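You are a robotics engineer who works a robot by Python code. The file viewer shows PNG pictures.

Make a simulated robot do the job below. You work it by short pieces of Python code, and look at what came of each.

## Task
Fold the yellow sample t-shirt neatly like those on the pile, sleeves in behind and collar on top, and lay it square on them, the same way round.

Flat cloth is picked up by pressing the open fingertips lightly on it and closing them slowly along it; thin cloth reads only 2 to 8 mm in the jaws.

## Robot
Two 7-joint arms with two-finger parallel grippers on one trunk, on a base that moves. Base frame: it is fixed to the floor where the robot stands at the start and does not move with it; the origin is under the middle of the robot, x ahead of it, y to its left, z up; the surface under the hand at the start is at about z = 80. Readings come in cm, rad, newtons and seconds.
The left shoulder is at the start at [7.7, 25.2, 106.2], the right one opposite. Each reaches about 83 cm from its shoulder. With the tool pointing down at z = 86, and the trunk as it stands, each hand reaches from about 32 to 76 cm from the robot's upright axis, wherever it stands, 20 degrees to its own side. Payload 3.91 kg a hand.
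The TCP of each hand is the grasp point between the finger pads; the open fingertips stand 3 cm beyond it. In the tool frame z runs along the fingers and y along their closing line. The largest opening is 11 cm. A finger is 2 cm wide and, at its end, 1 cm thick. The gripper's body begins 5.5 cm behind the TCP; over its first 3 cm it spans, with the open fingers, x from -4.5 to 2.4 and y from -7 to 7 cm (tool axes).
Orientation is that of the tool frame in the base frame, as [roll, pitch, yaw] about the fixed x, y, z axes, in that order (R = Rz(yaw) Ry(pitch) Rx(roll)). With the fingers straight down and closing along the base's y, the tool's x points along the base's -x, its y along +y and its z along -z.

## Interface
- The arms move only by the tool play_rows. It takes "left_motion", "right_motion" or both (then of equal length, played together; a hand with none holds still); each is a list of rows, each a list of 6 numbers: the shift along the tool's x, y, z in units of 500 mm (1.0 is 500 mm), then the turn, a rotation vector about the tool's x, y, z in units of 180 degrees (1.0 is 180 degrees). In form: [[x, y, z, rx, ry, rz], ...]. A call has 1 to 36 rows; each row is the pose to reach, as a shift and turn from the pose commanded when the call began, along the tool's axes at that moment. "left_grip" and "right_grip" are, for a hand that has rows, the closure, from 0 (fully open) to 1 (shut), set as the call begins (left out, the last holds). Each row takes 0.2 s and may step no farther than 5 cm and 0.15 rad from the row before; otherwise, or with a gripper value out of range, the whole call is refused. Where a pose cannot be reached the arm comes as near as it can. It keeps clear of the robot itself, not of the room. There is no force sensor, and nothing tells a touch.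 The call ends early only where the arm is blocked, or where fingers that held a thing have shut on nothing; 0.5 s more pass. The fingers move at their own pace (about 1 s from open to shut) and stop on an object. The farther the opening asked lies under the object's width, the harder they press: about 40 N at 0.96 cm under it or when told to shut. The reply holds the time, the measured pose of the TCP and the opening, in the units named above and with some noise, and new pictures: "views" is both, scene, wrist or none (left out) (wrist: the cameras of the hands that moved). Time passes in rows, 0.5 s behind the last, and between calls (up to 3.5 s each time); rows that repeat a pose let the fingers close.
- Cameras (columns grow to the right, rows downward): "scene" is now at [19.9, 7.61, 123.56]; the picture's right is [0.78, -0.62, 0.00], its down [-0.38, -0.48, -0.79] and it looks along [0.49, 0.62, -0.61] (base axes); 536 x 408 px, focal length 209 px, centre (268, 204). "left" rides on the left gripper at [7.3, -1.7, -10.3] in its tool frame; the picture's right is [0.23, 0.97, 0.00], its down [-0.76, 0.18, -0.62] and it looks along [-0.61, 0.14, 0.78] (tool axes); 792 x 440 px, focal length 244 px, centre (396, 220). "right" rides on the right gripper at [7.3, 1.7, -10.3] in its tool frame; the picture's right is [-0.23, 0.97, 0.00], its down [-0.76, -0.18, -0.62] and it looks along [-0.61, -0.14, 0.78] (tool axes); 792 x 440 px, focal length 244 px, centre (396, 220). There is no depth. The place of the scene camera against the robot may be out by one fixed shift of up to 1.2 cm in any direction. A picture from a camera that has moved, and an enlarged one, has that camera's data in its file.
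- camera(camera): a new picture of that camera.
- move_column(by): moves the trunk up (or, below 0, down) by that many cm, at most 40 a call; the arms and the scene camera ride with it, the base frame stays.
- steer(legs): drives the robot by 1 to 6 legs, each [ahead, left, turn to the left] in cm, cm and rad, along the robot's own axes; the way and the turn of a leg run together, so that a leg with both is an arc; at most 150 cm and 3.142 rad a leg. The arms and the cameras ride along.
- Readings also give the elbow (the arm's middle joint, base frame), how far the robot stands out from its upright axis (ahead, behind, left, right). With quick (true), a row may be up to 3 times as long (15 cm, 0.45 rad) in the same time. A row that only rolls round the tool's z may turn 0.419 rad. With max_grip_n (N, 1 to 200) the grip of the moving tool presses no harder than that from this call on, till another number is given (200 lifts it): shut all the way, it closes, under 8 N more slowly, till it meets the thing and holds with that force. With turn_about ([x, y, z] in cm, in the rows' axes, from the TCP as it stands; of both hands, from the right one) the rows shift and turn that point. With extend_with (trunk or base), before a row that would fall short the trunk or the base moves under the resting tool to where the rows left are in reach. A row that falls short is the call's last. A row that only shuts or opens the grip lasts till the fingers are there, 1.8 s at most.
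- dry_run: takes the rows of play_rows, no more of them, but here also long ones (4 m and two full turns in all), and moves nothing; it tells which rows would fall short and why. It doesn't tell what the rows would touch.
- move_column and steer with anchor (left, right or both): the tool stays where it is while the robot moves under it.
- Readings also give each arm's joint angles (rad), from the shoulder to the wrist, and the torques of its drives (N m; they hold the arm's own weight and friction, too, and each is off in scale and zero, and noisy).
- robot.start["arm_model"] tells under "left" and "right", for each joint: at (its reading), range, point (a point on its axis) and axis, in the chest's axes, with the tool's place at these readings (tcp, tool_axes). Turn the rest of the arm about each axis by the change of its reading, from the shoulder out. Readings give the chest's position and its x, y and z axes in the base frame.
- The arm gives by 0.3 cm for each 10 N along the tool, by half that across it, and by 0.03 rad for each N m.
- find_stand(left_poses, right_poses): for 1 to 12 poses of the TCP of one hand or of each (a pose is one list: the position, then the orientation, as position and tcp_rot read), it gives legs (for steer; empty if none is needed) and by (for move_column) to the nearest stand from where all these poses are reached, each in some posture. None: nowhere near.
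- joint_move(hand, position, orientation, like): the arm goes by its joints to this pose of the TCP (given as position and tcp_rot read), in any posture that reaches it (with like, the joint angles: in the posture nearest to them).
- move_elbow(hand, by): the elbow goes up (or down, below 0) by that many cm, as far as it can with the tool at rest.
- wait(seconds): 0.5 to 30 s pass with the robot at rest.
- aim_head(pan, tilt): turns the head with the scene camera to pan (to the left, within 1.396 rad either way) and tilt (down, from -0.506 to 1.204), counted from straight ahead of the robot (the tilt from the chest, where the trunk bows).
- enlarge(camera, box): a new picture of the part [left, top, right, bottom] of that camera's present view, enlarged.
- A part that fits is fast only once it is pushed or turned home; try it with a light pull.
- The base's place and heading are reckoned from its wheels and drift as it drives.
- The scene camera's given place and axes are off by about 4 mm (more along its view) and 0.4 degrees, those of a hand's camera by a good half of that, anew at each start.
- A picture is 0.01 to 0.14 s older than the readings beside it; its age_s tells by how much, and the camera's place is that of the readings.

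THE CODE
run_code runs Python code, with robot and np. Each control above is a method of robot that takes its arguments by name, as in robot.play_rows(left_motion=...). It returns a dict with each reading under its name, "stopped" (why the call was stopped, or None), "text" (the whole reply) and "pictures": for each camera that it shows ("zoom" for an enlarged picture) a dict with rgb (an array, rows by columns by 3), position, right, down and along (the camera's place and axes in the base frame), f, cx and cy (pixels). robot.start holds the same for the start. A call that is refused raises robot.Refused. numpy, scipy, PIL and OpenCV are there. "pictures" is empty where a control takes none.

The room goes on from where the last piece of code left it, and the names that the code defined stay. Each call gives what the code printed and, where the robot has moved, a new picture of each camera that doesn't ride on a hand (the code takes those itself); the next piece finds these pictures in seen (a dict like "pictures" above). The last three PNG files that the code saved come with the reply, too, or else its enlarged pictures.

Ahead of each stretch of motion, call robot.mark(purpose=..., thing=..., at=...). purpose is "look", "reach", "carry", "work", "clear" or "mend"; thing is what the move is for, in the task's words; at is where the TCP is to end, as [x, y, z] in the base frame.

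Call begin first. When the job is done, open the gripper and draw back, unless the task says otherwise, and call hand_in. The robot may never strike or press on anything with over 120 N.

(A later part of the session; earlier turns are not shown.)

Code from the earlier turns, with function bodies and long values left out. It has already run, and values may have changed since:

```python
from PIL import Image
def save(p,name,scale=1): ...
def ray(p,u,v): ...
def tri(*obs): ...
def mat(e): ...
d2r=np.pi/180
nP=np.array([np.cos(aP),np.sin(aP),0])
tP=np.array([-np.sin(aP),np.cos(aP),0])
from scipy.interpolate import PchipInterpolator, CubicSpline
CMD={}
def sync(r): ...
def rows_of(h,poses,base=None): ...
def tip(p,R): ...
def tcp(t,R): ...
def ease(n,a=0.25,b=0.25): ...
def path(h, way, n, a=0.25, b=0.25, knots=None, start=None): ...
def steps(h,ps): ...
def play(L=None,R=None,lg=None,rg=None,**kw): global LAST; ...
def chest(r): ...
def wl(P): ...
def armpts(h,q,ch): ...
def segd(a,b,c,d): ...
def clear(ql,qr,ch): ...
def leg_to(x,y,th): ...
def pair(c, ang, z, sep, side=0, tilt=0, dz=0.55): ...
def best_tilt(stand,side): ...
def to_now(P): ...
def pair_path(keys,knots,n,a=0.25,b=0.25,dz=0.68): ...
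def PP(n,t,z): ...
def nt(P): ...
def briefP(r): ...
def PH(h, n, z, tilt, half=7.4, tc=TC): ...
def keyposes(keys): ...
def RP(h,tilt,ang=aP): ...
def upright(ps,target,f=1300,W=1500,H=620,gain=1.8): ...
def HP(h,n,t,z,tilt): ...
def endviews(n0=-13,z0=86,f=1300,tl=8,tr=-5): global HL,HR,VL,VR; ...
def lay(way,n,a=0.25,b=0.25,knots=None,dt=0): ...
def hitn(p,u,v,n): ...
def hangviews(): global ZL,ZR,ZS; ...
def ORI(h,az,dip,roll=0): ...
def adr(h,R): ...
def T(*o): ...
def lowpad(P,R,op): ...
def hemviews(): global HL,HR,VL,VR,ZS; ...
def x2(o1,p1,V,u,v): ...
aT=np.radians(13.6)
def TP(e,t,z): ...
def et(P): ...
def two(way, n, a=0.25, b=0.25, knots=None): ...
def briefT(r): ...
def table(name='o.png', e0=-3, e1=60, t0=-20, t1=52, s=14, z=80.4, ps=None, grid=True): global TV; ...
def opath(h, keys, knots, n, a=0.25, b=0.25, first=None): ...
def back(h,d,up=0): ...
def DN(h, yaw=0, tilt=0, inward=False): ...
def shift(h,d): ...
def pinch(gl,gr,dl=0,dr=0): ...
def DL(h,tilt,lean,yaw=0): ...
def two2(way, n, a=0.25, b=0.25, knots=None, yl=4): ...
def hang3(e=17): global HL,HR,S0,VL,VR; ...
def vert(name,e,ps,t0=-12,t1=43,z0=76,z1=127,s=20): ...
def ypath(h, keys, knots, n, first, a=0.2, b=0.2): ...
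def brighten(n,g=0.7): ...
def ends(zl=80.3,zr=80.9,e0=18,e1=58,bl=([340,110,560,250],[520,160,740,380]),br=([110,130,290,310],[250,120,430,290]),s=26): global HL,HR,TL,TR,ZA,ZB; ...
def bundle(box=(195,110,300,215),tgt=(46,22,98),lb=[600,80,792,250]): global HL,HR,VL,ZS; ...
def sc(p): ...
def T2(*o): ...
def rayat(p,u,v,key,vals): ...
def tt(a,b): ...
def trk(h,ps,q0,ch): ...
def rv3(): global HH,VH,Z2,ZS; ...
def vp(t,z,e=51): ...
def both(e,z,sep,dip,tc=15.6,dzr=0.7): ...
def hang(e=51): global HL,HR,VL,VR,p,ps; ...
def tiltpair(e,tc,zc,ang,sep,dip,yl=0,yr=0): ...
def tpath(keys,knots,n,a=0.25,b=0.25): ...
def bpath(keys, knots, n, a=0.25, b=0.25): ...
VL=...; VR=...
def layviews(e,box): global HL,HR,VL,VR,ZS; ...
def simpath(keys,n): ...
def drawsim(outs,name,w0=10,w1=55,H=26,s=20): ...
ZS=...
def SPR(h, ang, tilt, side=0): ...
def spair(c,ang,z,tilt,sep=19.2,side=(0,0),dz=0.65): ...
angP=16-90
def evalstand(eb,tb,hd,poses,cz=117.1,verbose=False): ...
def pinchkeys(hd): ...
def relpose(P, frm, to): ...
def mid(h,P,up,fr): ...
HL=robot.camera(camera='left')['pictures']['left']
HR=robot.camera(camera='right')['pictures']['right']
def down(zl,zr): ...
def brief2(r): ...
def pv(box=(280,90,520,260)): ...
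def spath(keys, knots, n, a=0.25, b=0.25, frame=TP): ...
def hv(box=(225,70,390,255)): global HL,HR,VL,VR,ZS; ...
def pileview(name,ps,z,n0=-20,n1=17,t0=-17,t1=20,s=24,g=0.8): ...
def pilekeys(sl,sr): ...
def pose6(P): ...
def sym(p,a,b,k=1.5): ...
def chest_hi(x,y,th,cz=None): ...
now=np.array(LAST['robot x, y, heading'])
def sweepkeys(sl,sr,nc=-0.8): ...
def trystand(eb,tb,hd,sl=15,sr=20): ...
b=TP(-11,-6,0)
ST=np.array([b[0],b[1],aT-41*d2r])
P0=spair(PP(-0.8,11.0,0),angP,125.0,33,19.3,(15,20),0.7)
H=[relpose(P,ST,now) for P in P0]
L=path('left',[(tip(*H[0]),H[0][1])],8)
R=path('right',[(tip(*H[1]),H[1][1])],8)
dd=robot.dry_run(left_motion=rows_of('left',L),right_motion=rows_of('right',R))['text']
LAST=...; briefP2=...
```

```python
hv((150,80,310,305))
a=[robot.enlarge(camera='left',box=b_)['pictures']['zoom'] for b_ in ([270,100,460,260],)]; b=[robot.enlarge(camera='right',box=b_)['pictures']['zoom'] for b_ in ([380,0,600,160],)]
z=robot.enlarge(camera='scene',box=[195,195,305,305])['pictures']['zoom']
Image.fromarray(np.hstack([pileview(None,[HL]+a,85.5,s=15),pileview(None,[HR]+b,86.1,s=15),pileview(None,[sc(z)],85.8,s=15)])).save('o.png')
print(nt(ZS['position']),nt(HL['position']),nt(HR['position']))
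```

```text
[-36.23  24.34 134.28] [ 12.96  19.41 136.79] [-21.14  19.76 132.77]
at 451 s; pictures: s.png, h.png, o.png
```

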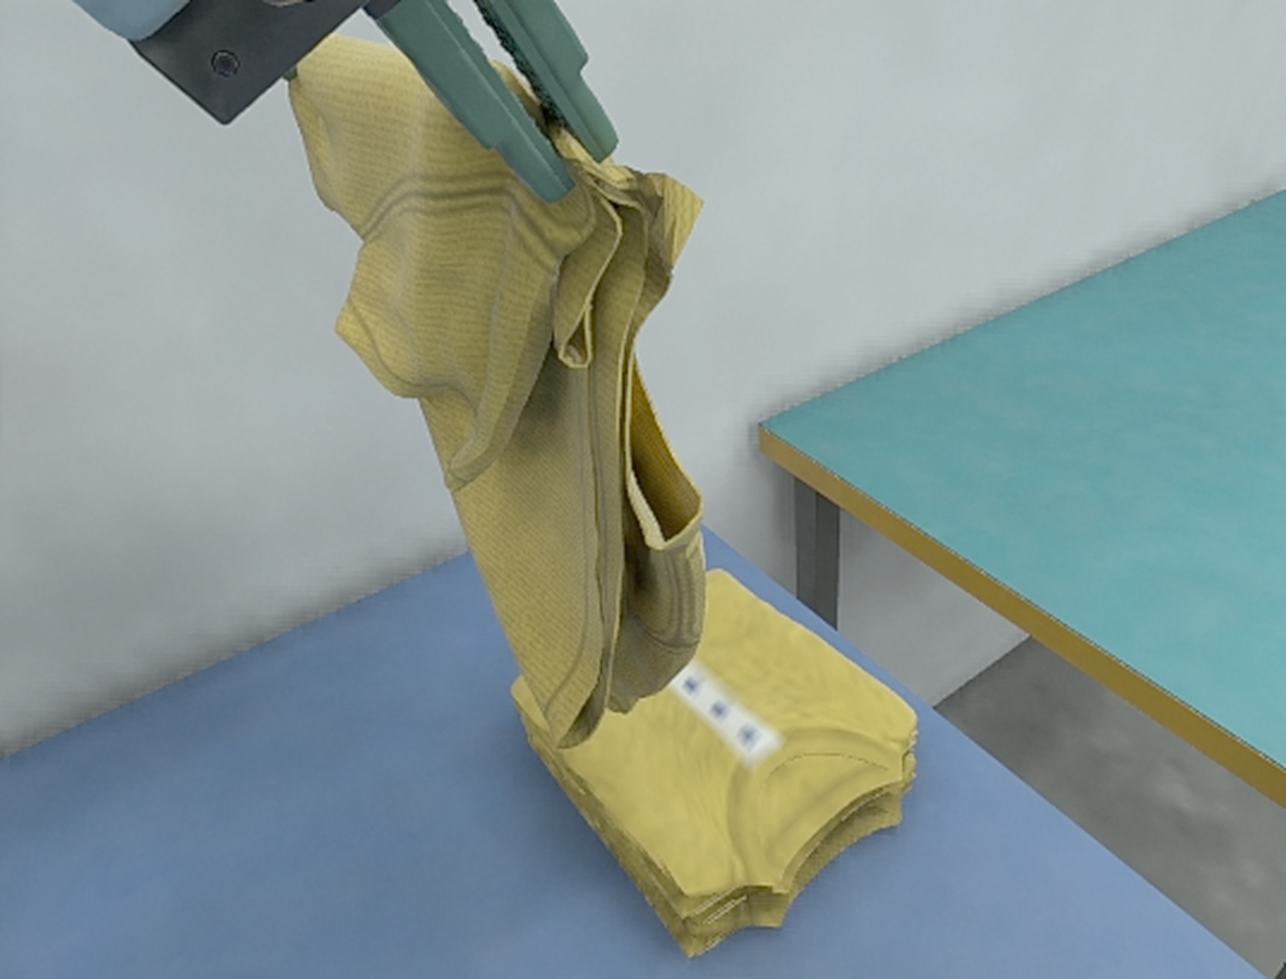

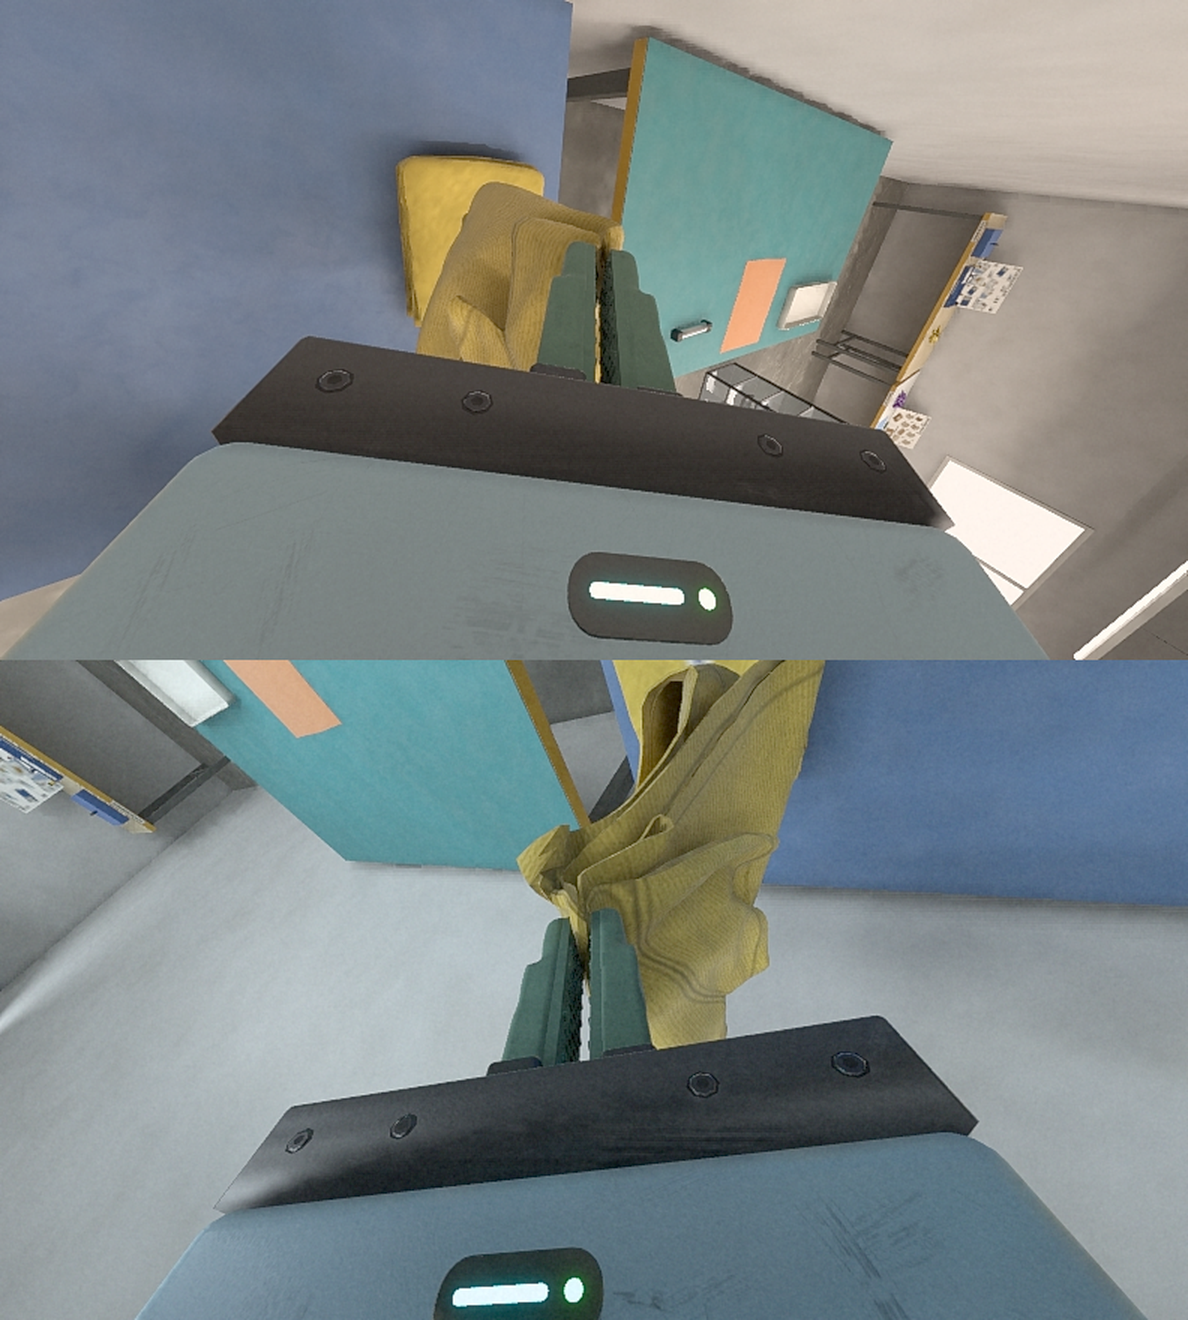

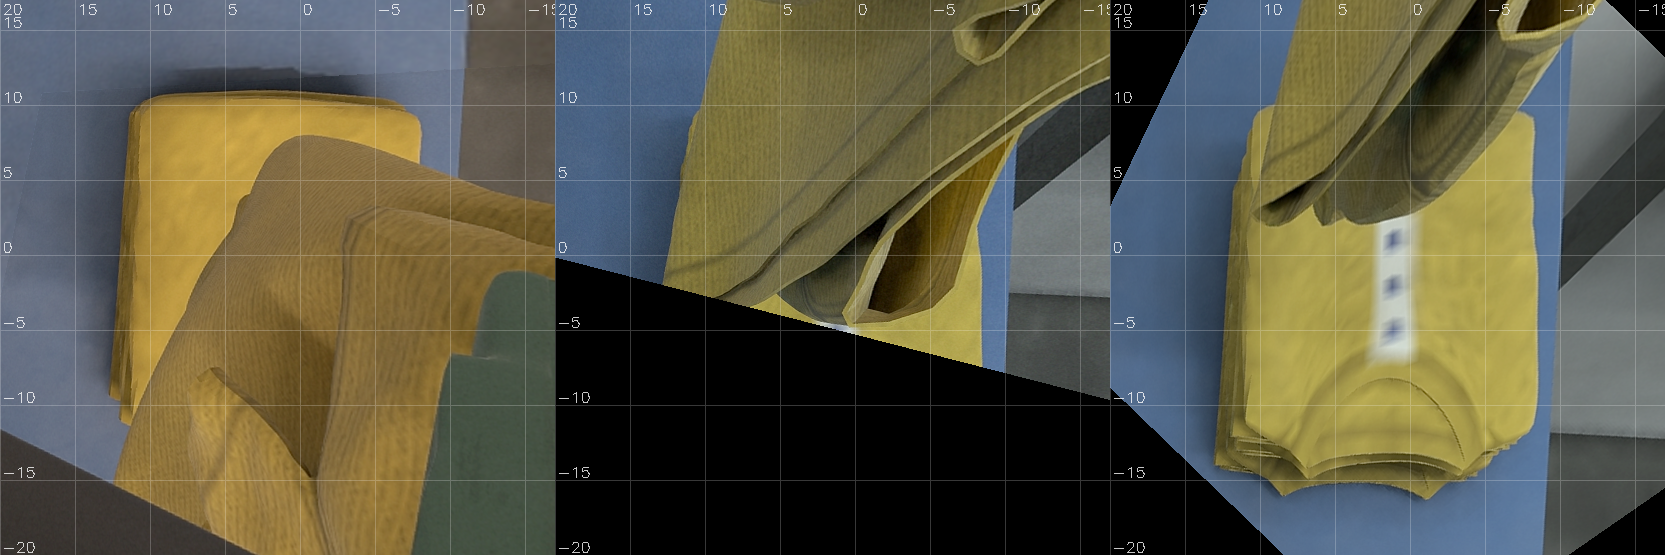

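```python
def hp(h,n,t,z,ti,side): return tcp(PP(n,t,z),SPR(h,angP,ti,side))
def ppath(h,keys,knots,n,a=0.25,b=0.25):
    f=PchipInterpolator(knots,np.array(keys,float)); return [hp(h,*f(s)) for s in np.clip(ease(n,a,b),0,1)]
KL=[(8.41,10.67,125,33,15),(8.7,12.8,123.3,22,12),(8.7,9,119.2,18,11),(8.7,3.8,113,15,10)]
KR=[(-10.82,10.89,125.65,33,20),(-10.6,12.6,124.0,29,19),(-10.6,8.8,119.9,24,17),(-10.6,3.4,113.7,20,15)]
kn=[0,0.22,0.58,1]; L=ppath('left',KL,kn,16); R=ppath('right',KR,kn,16)
print(steps('left',L),steps('right',R)); ch=chest(LAST); trk('left',L,LAST['left_joint angles'],ch); trk('right',R,LAST['right_joint angles'],ch)
KL2=[KL[-1],(8.7,-2,109,14,10),(8.7,-7.5,105,14,12),(8.7,-10.5,102.7,15,14)]; KR2=[KR[-1],(-10.6,-2.4,109.7,18,14),(-10.6,-7.9,105.7,16,14),(-10.6,-11,103.4,15,14)]
L2=ppath('left',KL2,[0,0.38,0.76,1],10); R2=ppath('right',KR2,[0,0.38,0.76,1],10)
dd=robot.dry_run(left_motion=rows_of('left',L+L2),right_motion=rows_of('right',R+R2))['text']; print(dd)
def lv(box=(170,130,330,310)):
    global ZS,HL,HR,VL,VR
    ZS=robot.enlarge(camera='scene',box=list(box))['pictures']['zoom']; save(ZS,'s.png',2.4); Image.fromarray(brighten('s.png',0.6)).save('s.png')
    HL=robot.camera(camera='left')['pictures']['left']; HR=robot.camera(camera='right')['pictures']['right']
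    a=robot.enlarge(camera='left',box=[200,40,520,280])['pictures']['zoom']; b=robot.enlarge(camera='right',box=[300,0,640,260])['pictures']['zoom']
    Image.fromarray(np.vstack([np.hstack([HL['rgb'],HR['rgb']]),np.hstack([a['rgb'],b['rgb']])])).save('h.png'); Image.fromarray(brighten('h.png',0.7)).save('h.png')
    return a,b
if 'every row is in reach' in dd:
    robot.mark(purpose='work',thing='yellow sample t-shirt: lay its right sleeve and side on the pile',at=[float(x) for x in L[-1][0]])
    r=play(L,R); briefP2(r); za,zb=lv()
```

```text
(np.float64(1.48), 0.066) (np.float64(1.51), 0.023)
left [ 2.42  0.4  -1.79  1.13  1.8  -1.42 -1.69] err 0.0 elbow [ 38.59  -2.39 128.99] lowest 129.0
right [ 2.47  0.09 -1.64  1.49  1.62 -1.59  0.66] err 0.0 elbow [ -1.32 -48.24 131.66] lowest 131.7
left hand would fall short: row 24, 25, 26 (row 24: the arm is stretched; short by 1.8 cm and 0.017 rad; no clear posture reaches the last pose from here; it does with the base 10.0 cm ahead and 0.0 to the left; it does with the tool turned by [-0.262, -0.454, 0.0] rad about the base axes; with extend_with the robot looks for a place from which the rows are in reach)
at 451 s; pictures: scene
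```

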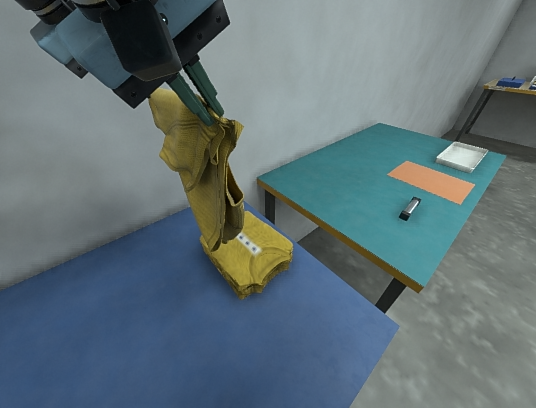

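```python
KL=[(8.41,10.67,125,33,15),(8.7,12.8,123.3,22,13),(8.7,9,119.2,18,13),(8.7,3.8,113,15,14)]
L=ppath('left',KL,kn,16)
KL2=[KL[-1],(8.7,-2,109,15,16),(8.7,-7.5,105,18,19),(8.7,-11,102.7,21,21)]; L2=ppath('left',KL2,[0,0.38,0.76,1],10)
dd=robot.dry_run(left_motion=rows_of('left',L+L2),right_motion=rows_of('right',R+R2))['text']; print(dd)
if 'every row is in reach' in dd:
    robot.mark(purpose='work',thing='yellow sample t-shirt: lay its right sleeve and side on the pile',at=[float(x) for x in L[-1][0]])
    r=play(L,R); briefP2(r); za,zb=lv()
```

```text
every row is in reach
t 454.2 None
left [  8.67   3.79 113.05] err [-0.04 -0.    0.04] open 0.45 [2.424, 0.415, -1.791, 1.201, 1.721, -1.4, -1.634] elbow [ 38.71  -1.92 129.19]
right [-10.58   3.38 113.76] err [ 0.03 -0.01  0.07] open 0.64 [2.461, 0.091, -1.625, 1.485, 1.607, -1.6, 0.656] elbow [ -1.23 -48.32 131.4 ]
at 455 s; pictures: scene, s.png, h.png
```

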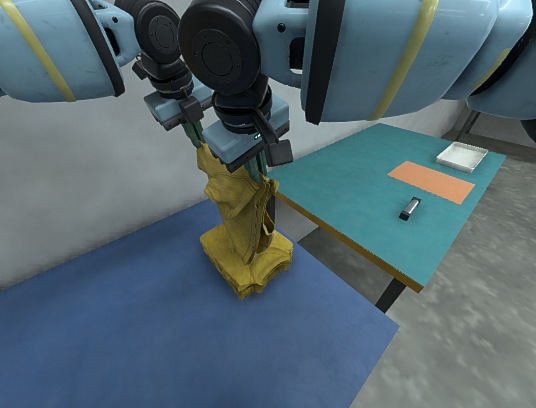

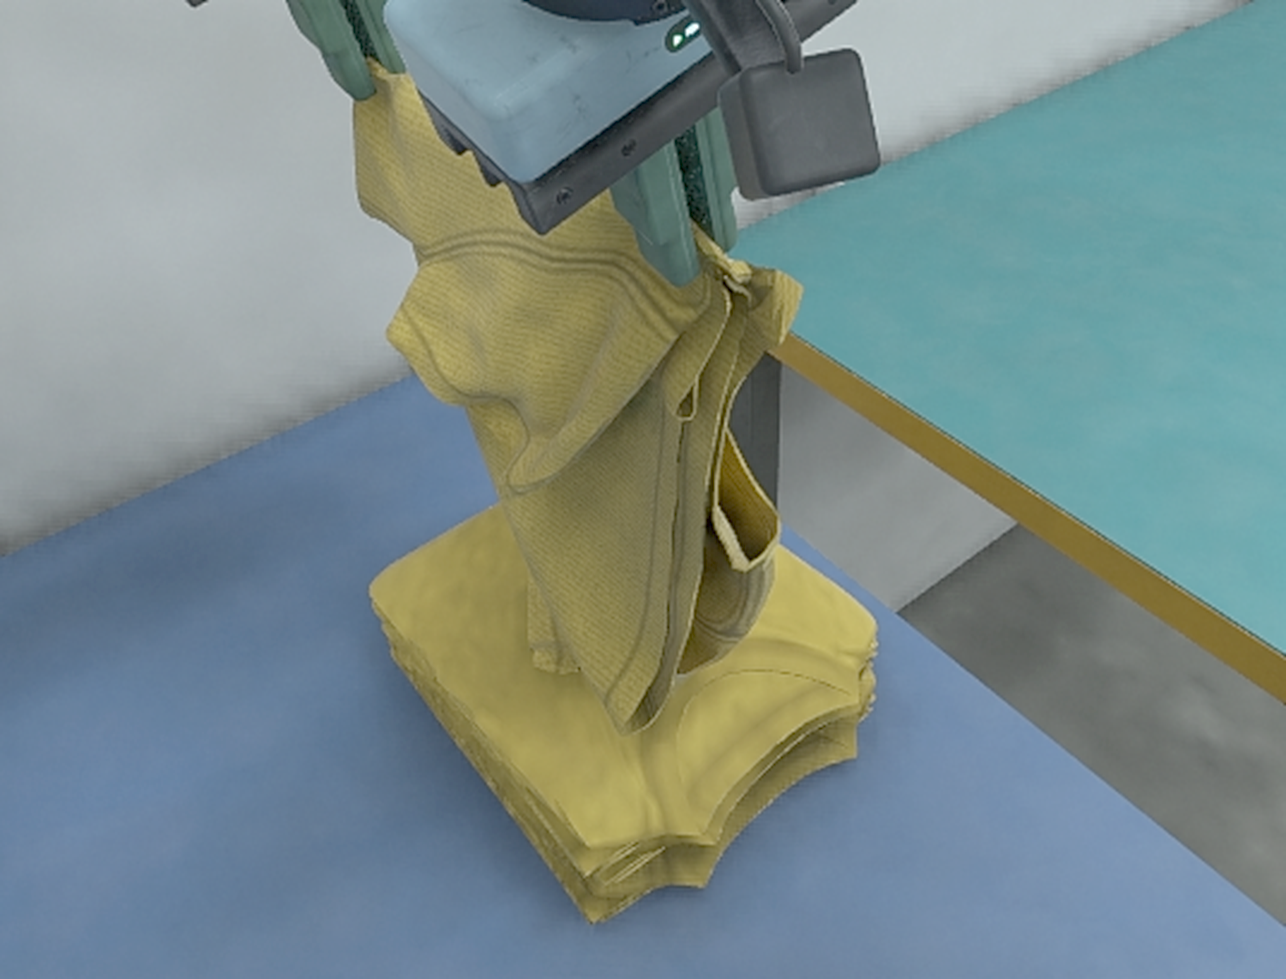

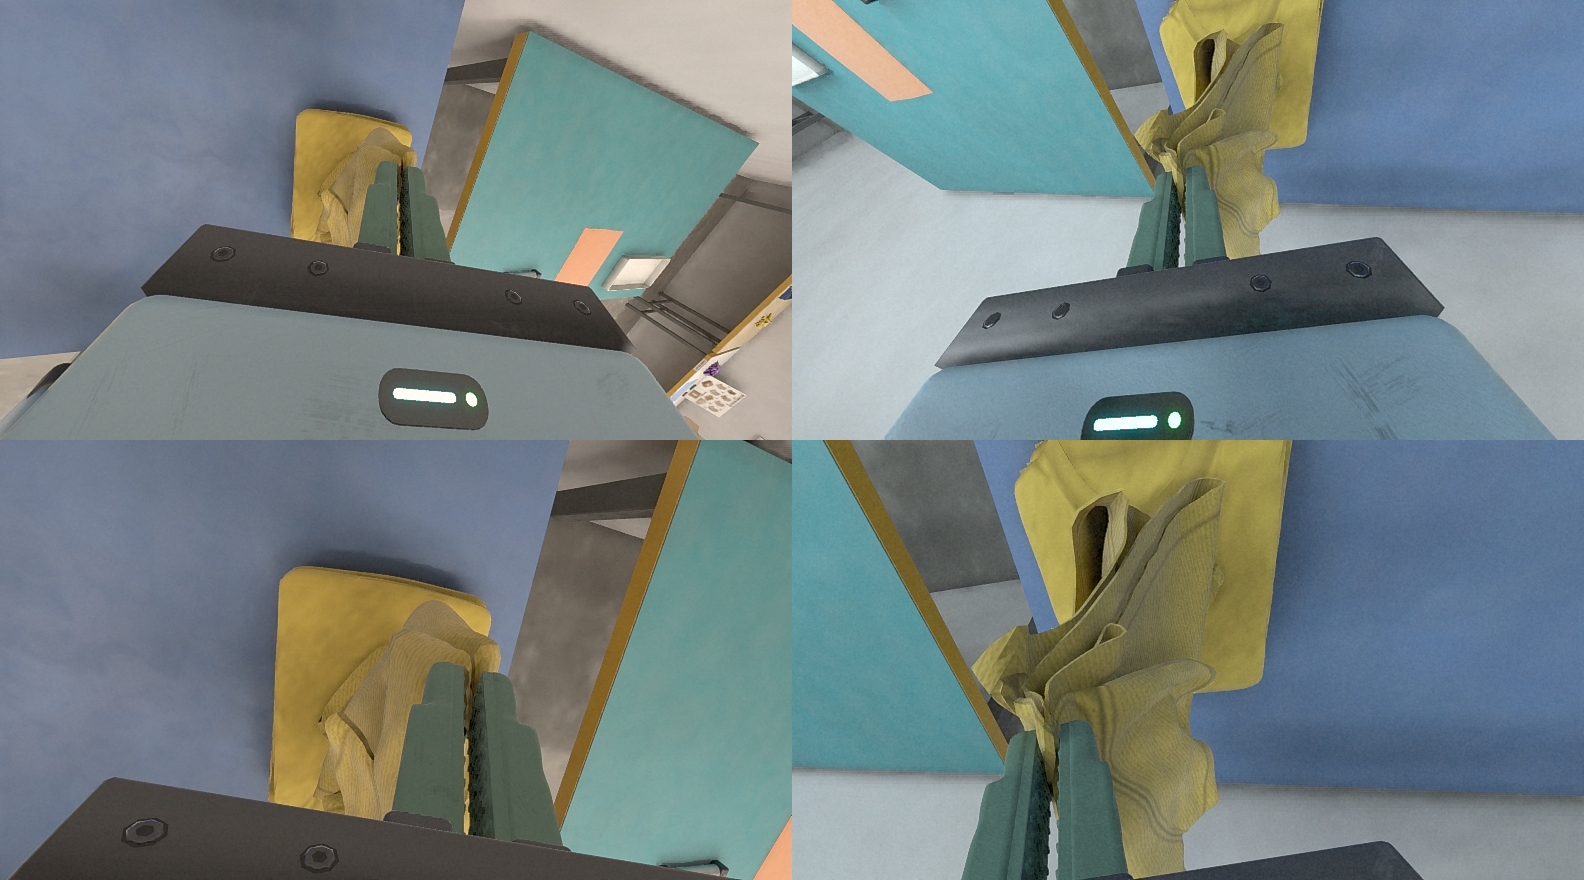

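```python
S=sc(ZS); k=2.4
def N2(*o):
    x=tri(*o); return nt(x[0]),np.round(x[1],1).tolist()
print('hem corner',N2((S,622/k,735/k),(zb,1222-792,481-440)))
print('sleeve tip',N2((S,535/k,660/k),(zb,1222-792,572-440)))
print('far collar tip',N2((S,745/k,570/k),(zb,1118-792,492-440)))
o,d=ray(za,437,602-440); print('crease corner',[nt(o+d*(z-o[2])/d[2]) for z in (87.5,88.5,90)])
z=robot.enlarge(camera='scene',box=[195,205,305,305])['pictures']['zoom']
a=robot.enlarge(camera='left',box=[280,95,430,250])['pictures']['zoom']; b=robot.enlarge(camera='right',box=[360,0,540,160])['pictures']['zoom']
Image.fromarray(np.hstack([pileview(None,[HL,a],85.5,s=15),pileview(None,[HR,b],86.1,s=15),pileview(None,[sc(z)],85.8,s=15)])).save('o.png')
print(nt(HL['position']),nt(HR['position']))
```

```text
hem corner (array([-9.26,  7.41, 88.79]), [[-0.8, -0.2], [-0.9, -1.2]])
sleeve tip (array([-2.82,  7.41, 88.18]), [[1.1, 0.4], [1.0, 1.6]])
far collar tip (array([-13.66,   3.69, 100.41]), [[0.7, 0.0], [1.0, 0.8]])
crease corner [array([ 9.54, -2.05, 87.5 ]), array([ 9.63, -1.77, 88.5 ]), array([ 9.75, -1.35, 90.  ])]
[ 12.76   9.01 126.9 ] [-20.74   9.71 123.33]
at 455 s; pictures: o.png
```

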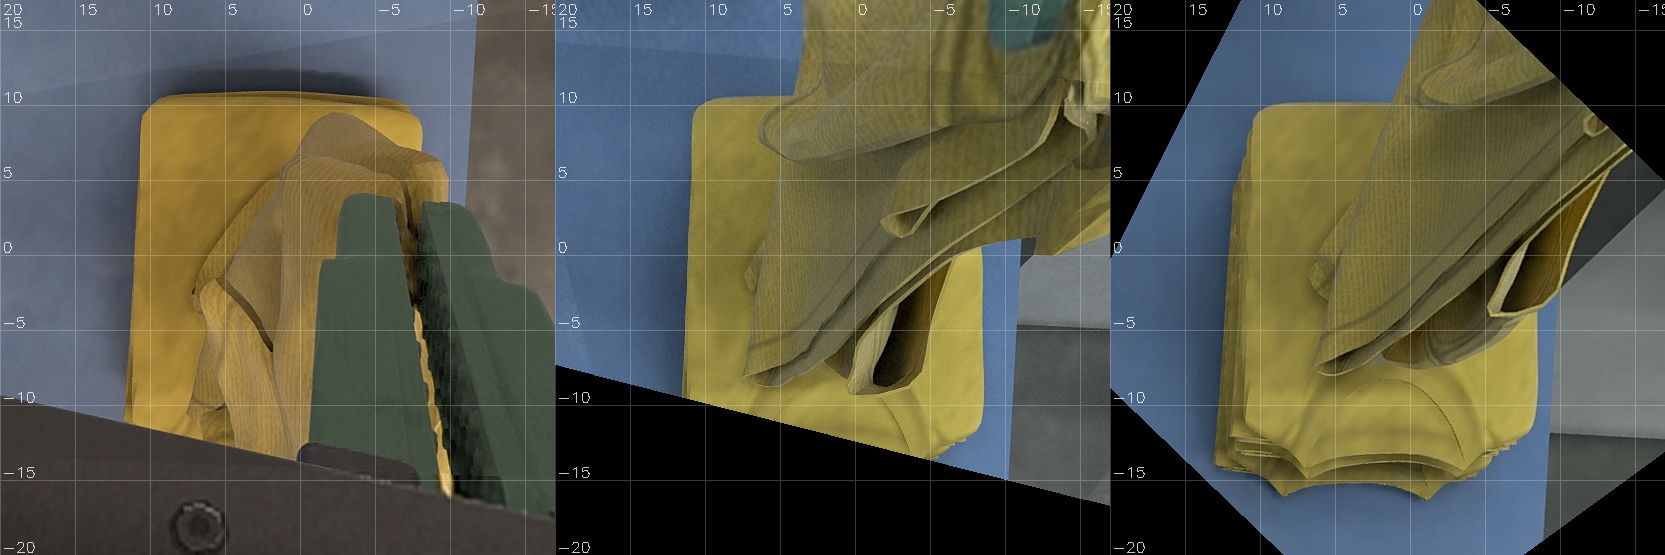

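```python
def ypair(nc,tc,z,psi,tl,tr,sl,sr,sep=19.3,dz=0.7):
    u=np.cos(psi*d2r)*nP+np.sin(psi*d2r)*tP; c=PP(nc,tc,z)
    return tcp(c+sep/2*u,SPR('left',angP+psi,tl,sl)),tcp(c-sep/2*u+np.array([0,0,dz]),SPR('right',angP+psi,tr,sr))
def ypaths(keys,knots,n,a=0.25,b=0.25):
    f=PchipInterpolator(knots,np.array(keys,float)); P=[ypair(*f(s)) for s in np.clip(ease(n,a,b),0,1)]
    return [x[0] for x in P],[x[1] for x in P]
Y0=(-0.95,3.6,113,1.2,15,20,14,15); Y1=(-0.9,2.6,111.7,17,15,18,14,15)
YS=[Y1,(-0.9,1.5,110.3,18,15,18,15,15),(-0.9,-4.2,107.9,14,15,17,16,14),(-0.9,-9.0,104.8,11,17,16,18,14),(-0.9,-11.4,102.6,9,19,15,20,14)]
L,R=ypaths([Y0,Y1],[0,1],7); L2,R2=ypaths(YS,[0,0.1,0.47,0.8,1],14)
dd=robot.dry_run(left_motion=rows_of('left',L+L2),right_motion=rows_of('right',R+R2))['text']; print(dd)
if 'every row is in reach' in dd:
    robot.mark(purpose='work',thing='yellow sample t-shirt: lay its right sleeve and side on the pile',at=[float(x) for x in L[-1][0]])
    r=play(L,R); briefP2(r); za,zb=lv()
```

```text
every row is in reach
t 456.8 None
left [  8.3    5.41 111.74] err [-0.03 -0.02  0.04] open 0.45 [2.454, 0.414, -1.861, 1.279, 1.693, -1.426, -1.281] elbow [ 38.46  -1.75 129.9 ]
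right [-10.06  -0.25 112.38] err [ 0.07 -0.   -0.03] open 0.62 [2.384, 0.223, -1.604, 1.518, 1.583, -1.473, 0.281] elbow [ -3.66 -52.05 129.19]
at 458 s; pictures: scene, s.png, h.png
```

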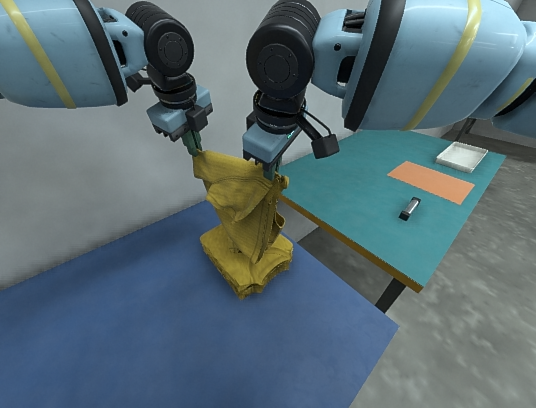

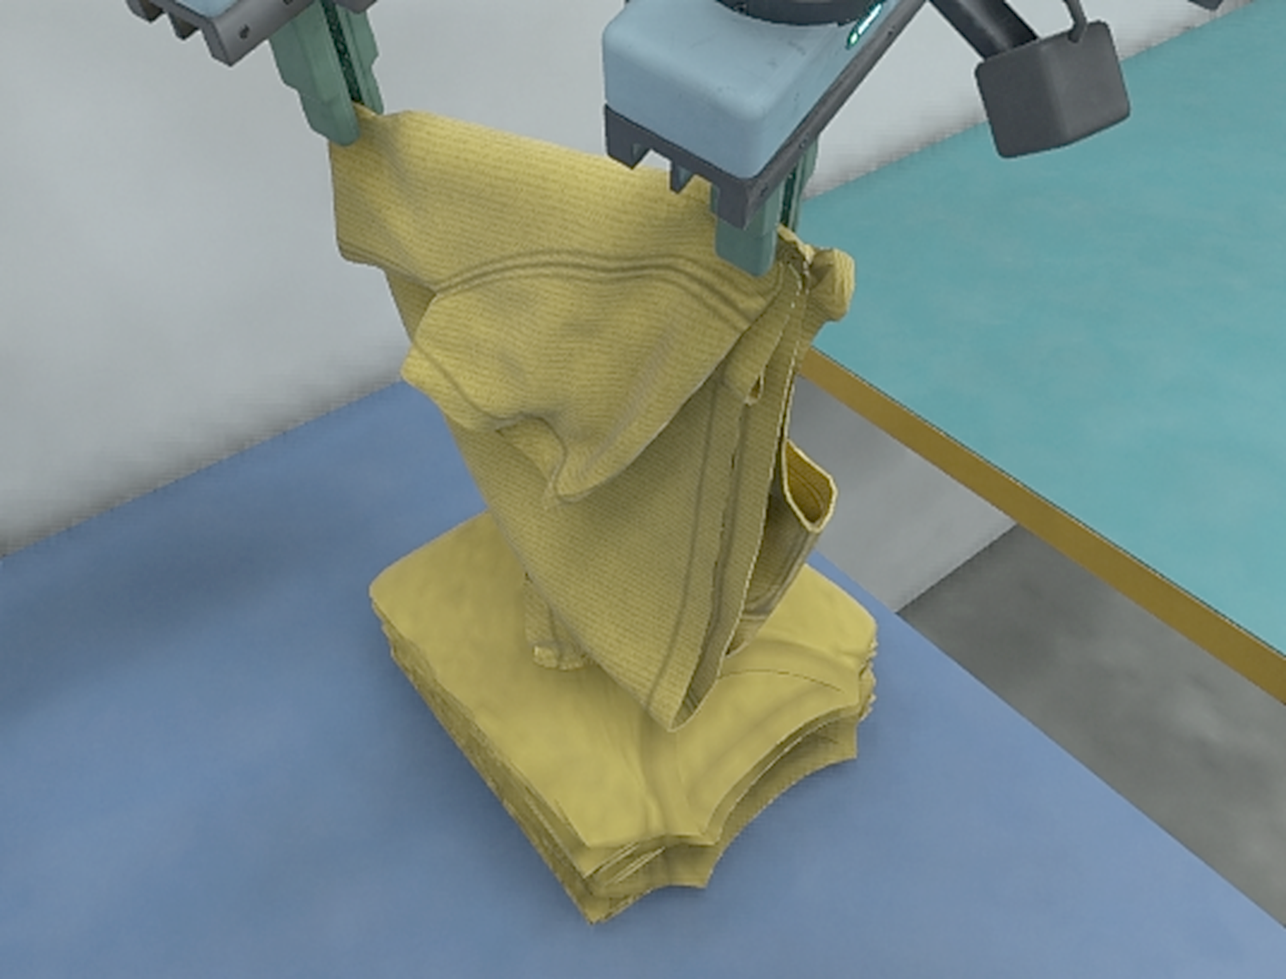

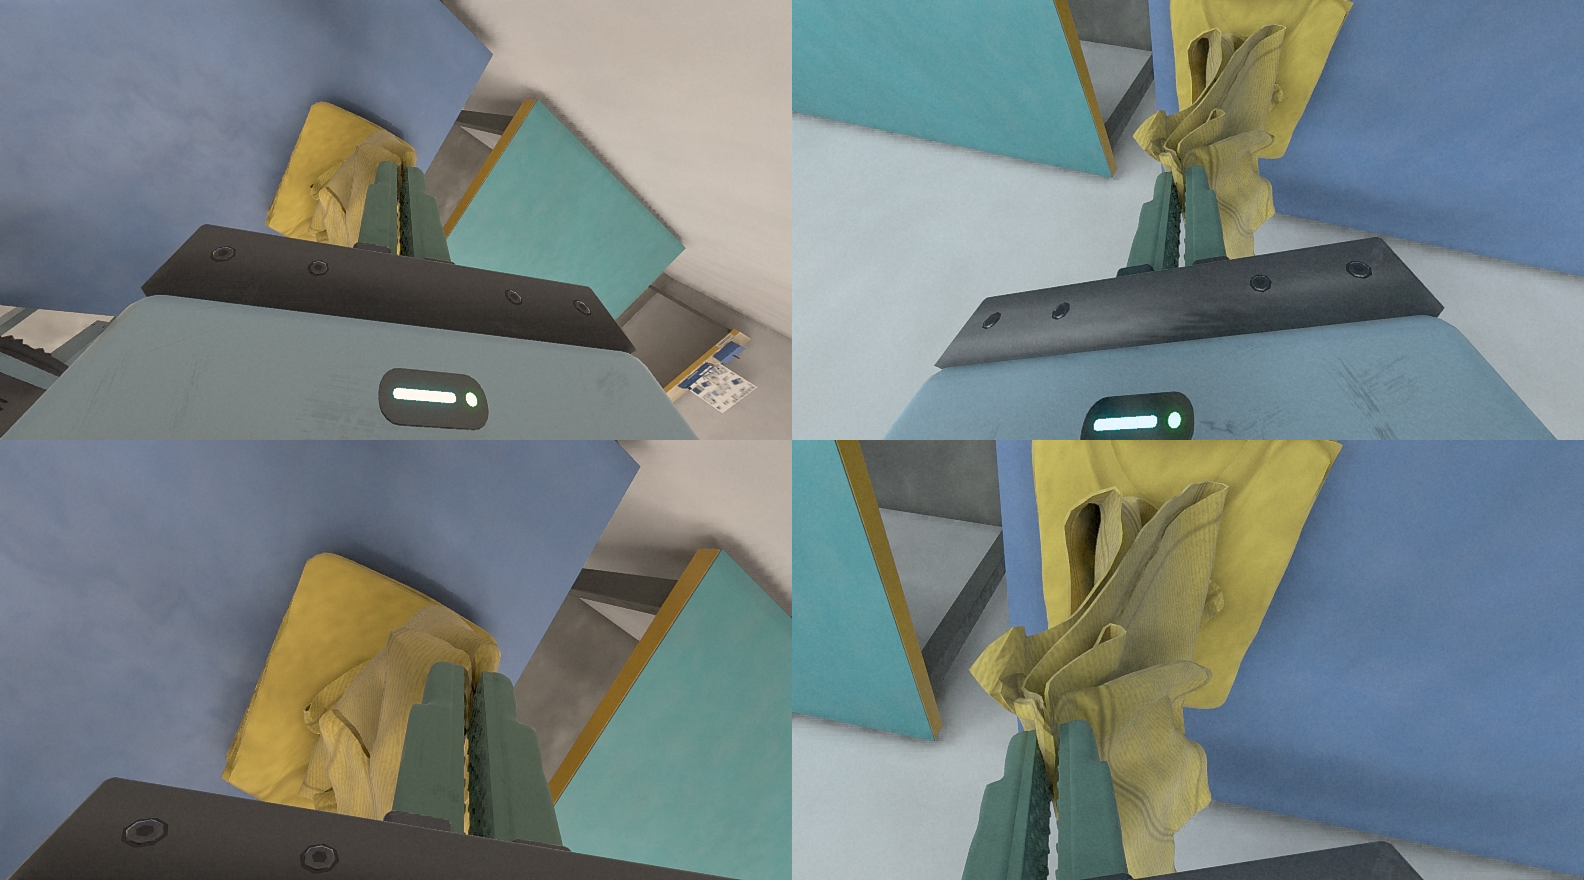

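```python
S=sc(ZS)
print('hem corner',N2((S,672/k,731/k),(zb,1226-792,485-440)))
o,d=ray(za,437,607-440); print('crease corner',[nt(o+d*(z-o[2])/d[2]) for z in (86.5,87.5)])
a=robot.enlarge(camera='left',box=[260,90,430,250])['pictures']['zoom']; b=robot.enlarge(camera='right',box=[360,0,570,160])['pictures']['zoom']
Image.fromarray(np.hstack([pileview(None,[HL,a],86,s=20),pileview(None,[HR,b],86.6,s=20)])).save('o.png')
```

```text
hem corner (array([-9.96,  5.04, 87.54]), [[-0.7, -0.4], [-0.1, -1.7]])
crease corner [array([10.35,  0.03, 86.5 ]), array([10.36,  0.33, 87.5 ])]
at 458 s; pictures: o.png
```

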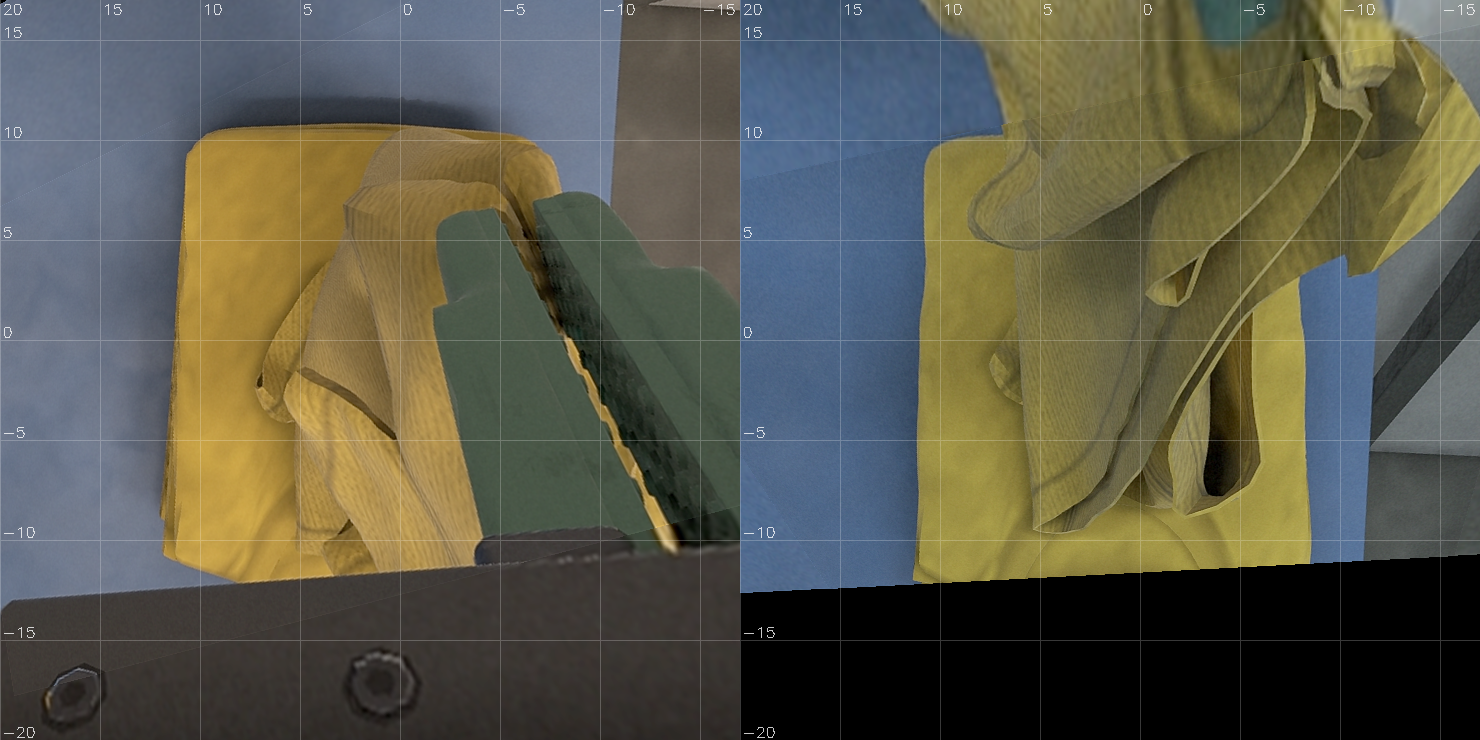

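```python
YS=[Y1,(-1.5,1.3,110.3,18,15,18,15,15),(-1.4,-4.4,108.0,14,15,17,16,14),(-1.2,-9.2,104.9,11,17,16,18,14),(-1.1,-11.5,102.7,9,19,15,20,14)]
L,R=ypaths(YS,[0,0.12,0.48,0.8,1],15)
dd=robot.dry_run(left_motion=rows_of('left',L),right_motion=rows_of('right',R))['text']; print(dd)
if 'every row is in reach' in dd:
    robot.mark(purpose='work',thing='yellow sample t-shirt: lay its right sleeve and side on the pile',at=[float(x) for x in L[-1][0]])
    r=play(L,R); briefP2(r); za,zb=lv((190,160,340,310))
    a=robot.enlarge(camera='left',box=[200,80,430,260])['pictures']['zoom']; b=robot.enlarge(camera='right',box=[360,0,640,200])['pictures']['zoom']
    Image.fromarray(np.hstack([pileview(None,[HL,a],86,s=20),pileview(None,[HR,b],86.6,s=20)])).save('o.png')
```

```text
every row is in reach
t 461.6 None
left [  8.41 -10.01 102.74] err [-0.02 -0.02  0.03] open 0.45 [2.155, -0.103, -1.864, 0.48, 1.602, -1.215, -1.656] elbow [ 30.01 -16.99 120.99]
right [-10.61 -13.04 103.48] err [ 0.03 -0.02  0.08] open 0.62 [2.215, 0.351, -1.689, 1.353, 1.503, -1.361, 0.124] elbow [ -5.74 -55.9  123.31]
at 462 s; pictures: scene, s.png, h.png, o.png
```

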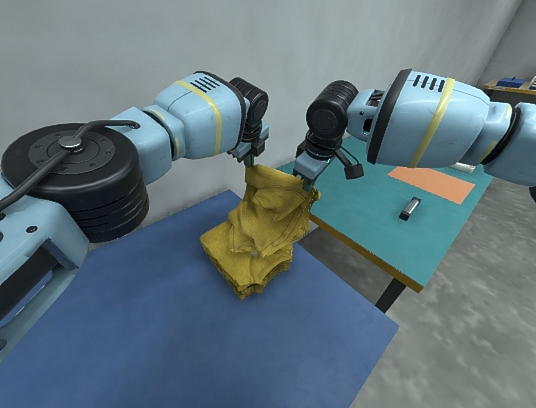

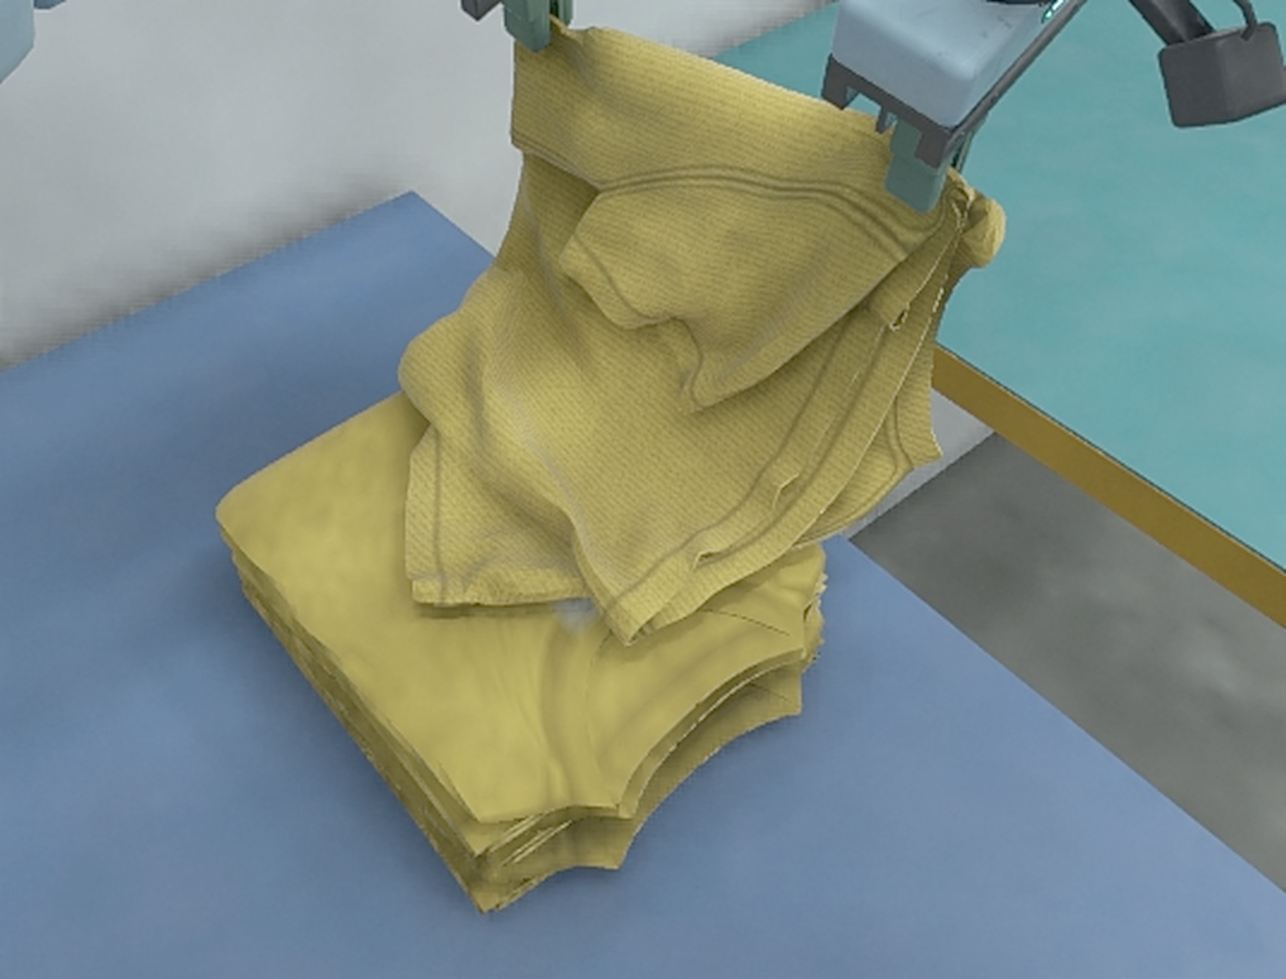

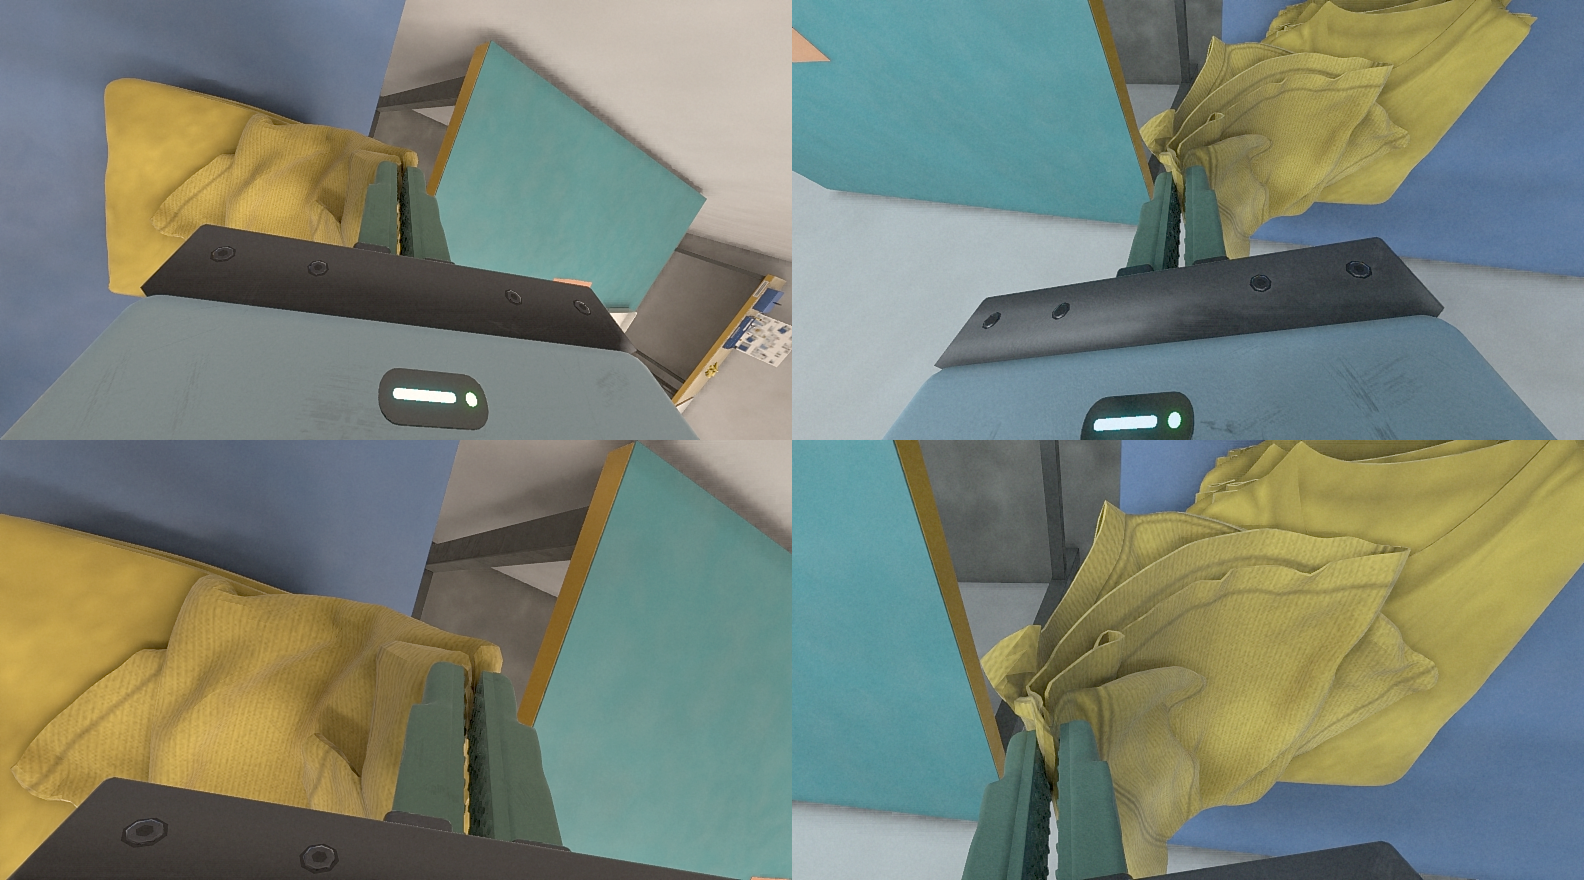

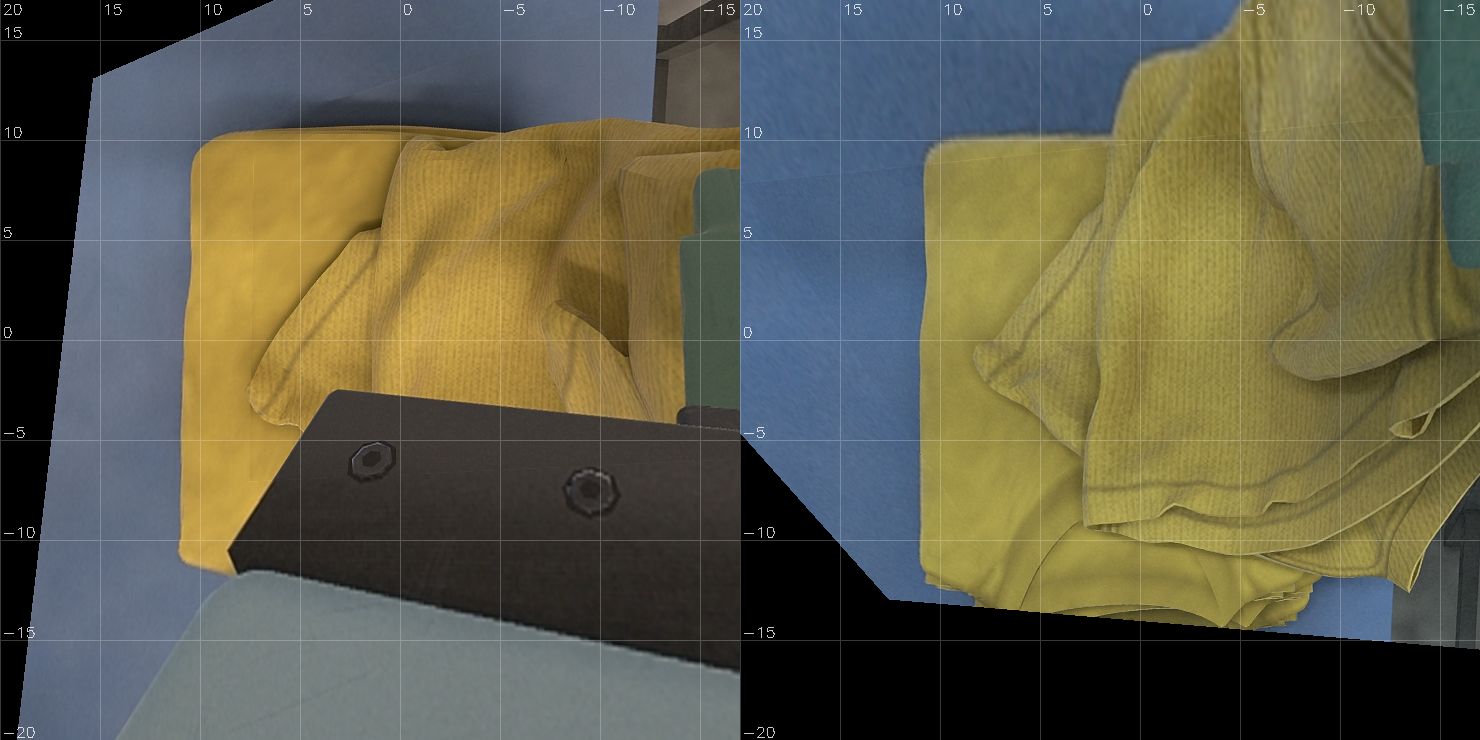

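```python
YB=[YS[-1],(-1.0,-8.3,103.3,6,24,22,19,15),(-0.9,-2.9,100.0,2,32,32,15,16),(-0.9,2.6,94.7,0,40,40,11,17)]
L,R=ypaths(YB,[0,0.22,0.6,1],16)
YE=[YB[-1],(-0.9,6.3,90.7,0,44,44,8,18),(-0.9,8.6,87.8,0,47,47,6,18)]; L2,R2=ypaths(YE,[0,0.6,1],9)
dd=robot.dry_run(left_motion=rows_of('left',L+L2),right_motion=rows_of('right',R+R2))['text']; print(dd)
def pv3(zl=86.5,box=(185,195,320,310)):
    global za,zb
    za,zb=lv(box)
    a=robot.enlarge(camera='left',box=[260,60,560,270])['pictures']['zoom']; b=robot.enlarge(camera='right',box=[220,0,560,240])['pictures']['zoom']
    Image.fromarray(np.hstack([pileview(None,[HL,a],zl,s=15),pileview(None,[HR,b],zl+0.6,s=15),pileview(None,[sc(ZS)],zl+0.3,s=15)])).save('o.png')
if 'every row is in reach' in dd:
    robot.mark(purpose='work',thing='yellow sample t-shirt: lay its chest over the folded sides on the pile',at=[float(x) for x in L[-1][0]])
    r=play(L,R); briefP2(r); pv3()
```

```text
every row is in reach
t 465.6 None
left [ 8.75  2.65 94.74] err [-0.01  0.05  0.04] open 0.45 [2.107, 0.682, -1.904, 1.56, 1.372, -0.637, -1.422] elbow [ 42.99   5.08 118.79]
right [-10.53   2.59  95.42] err [ 0.02 -0.01  0.02] open 0.62 [2.203, -0.077, -1.939, 1.613, 1.145, -1.599, 1.061] elbow [  4.16 -46.01 122.51]
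at 466 s; pictures: scene, s.png, h.png, o.png
```

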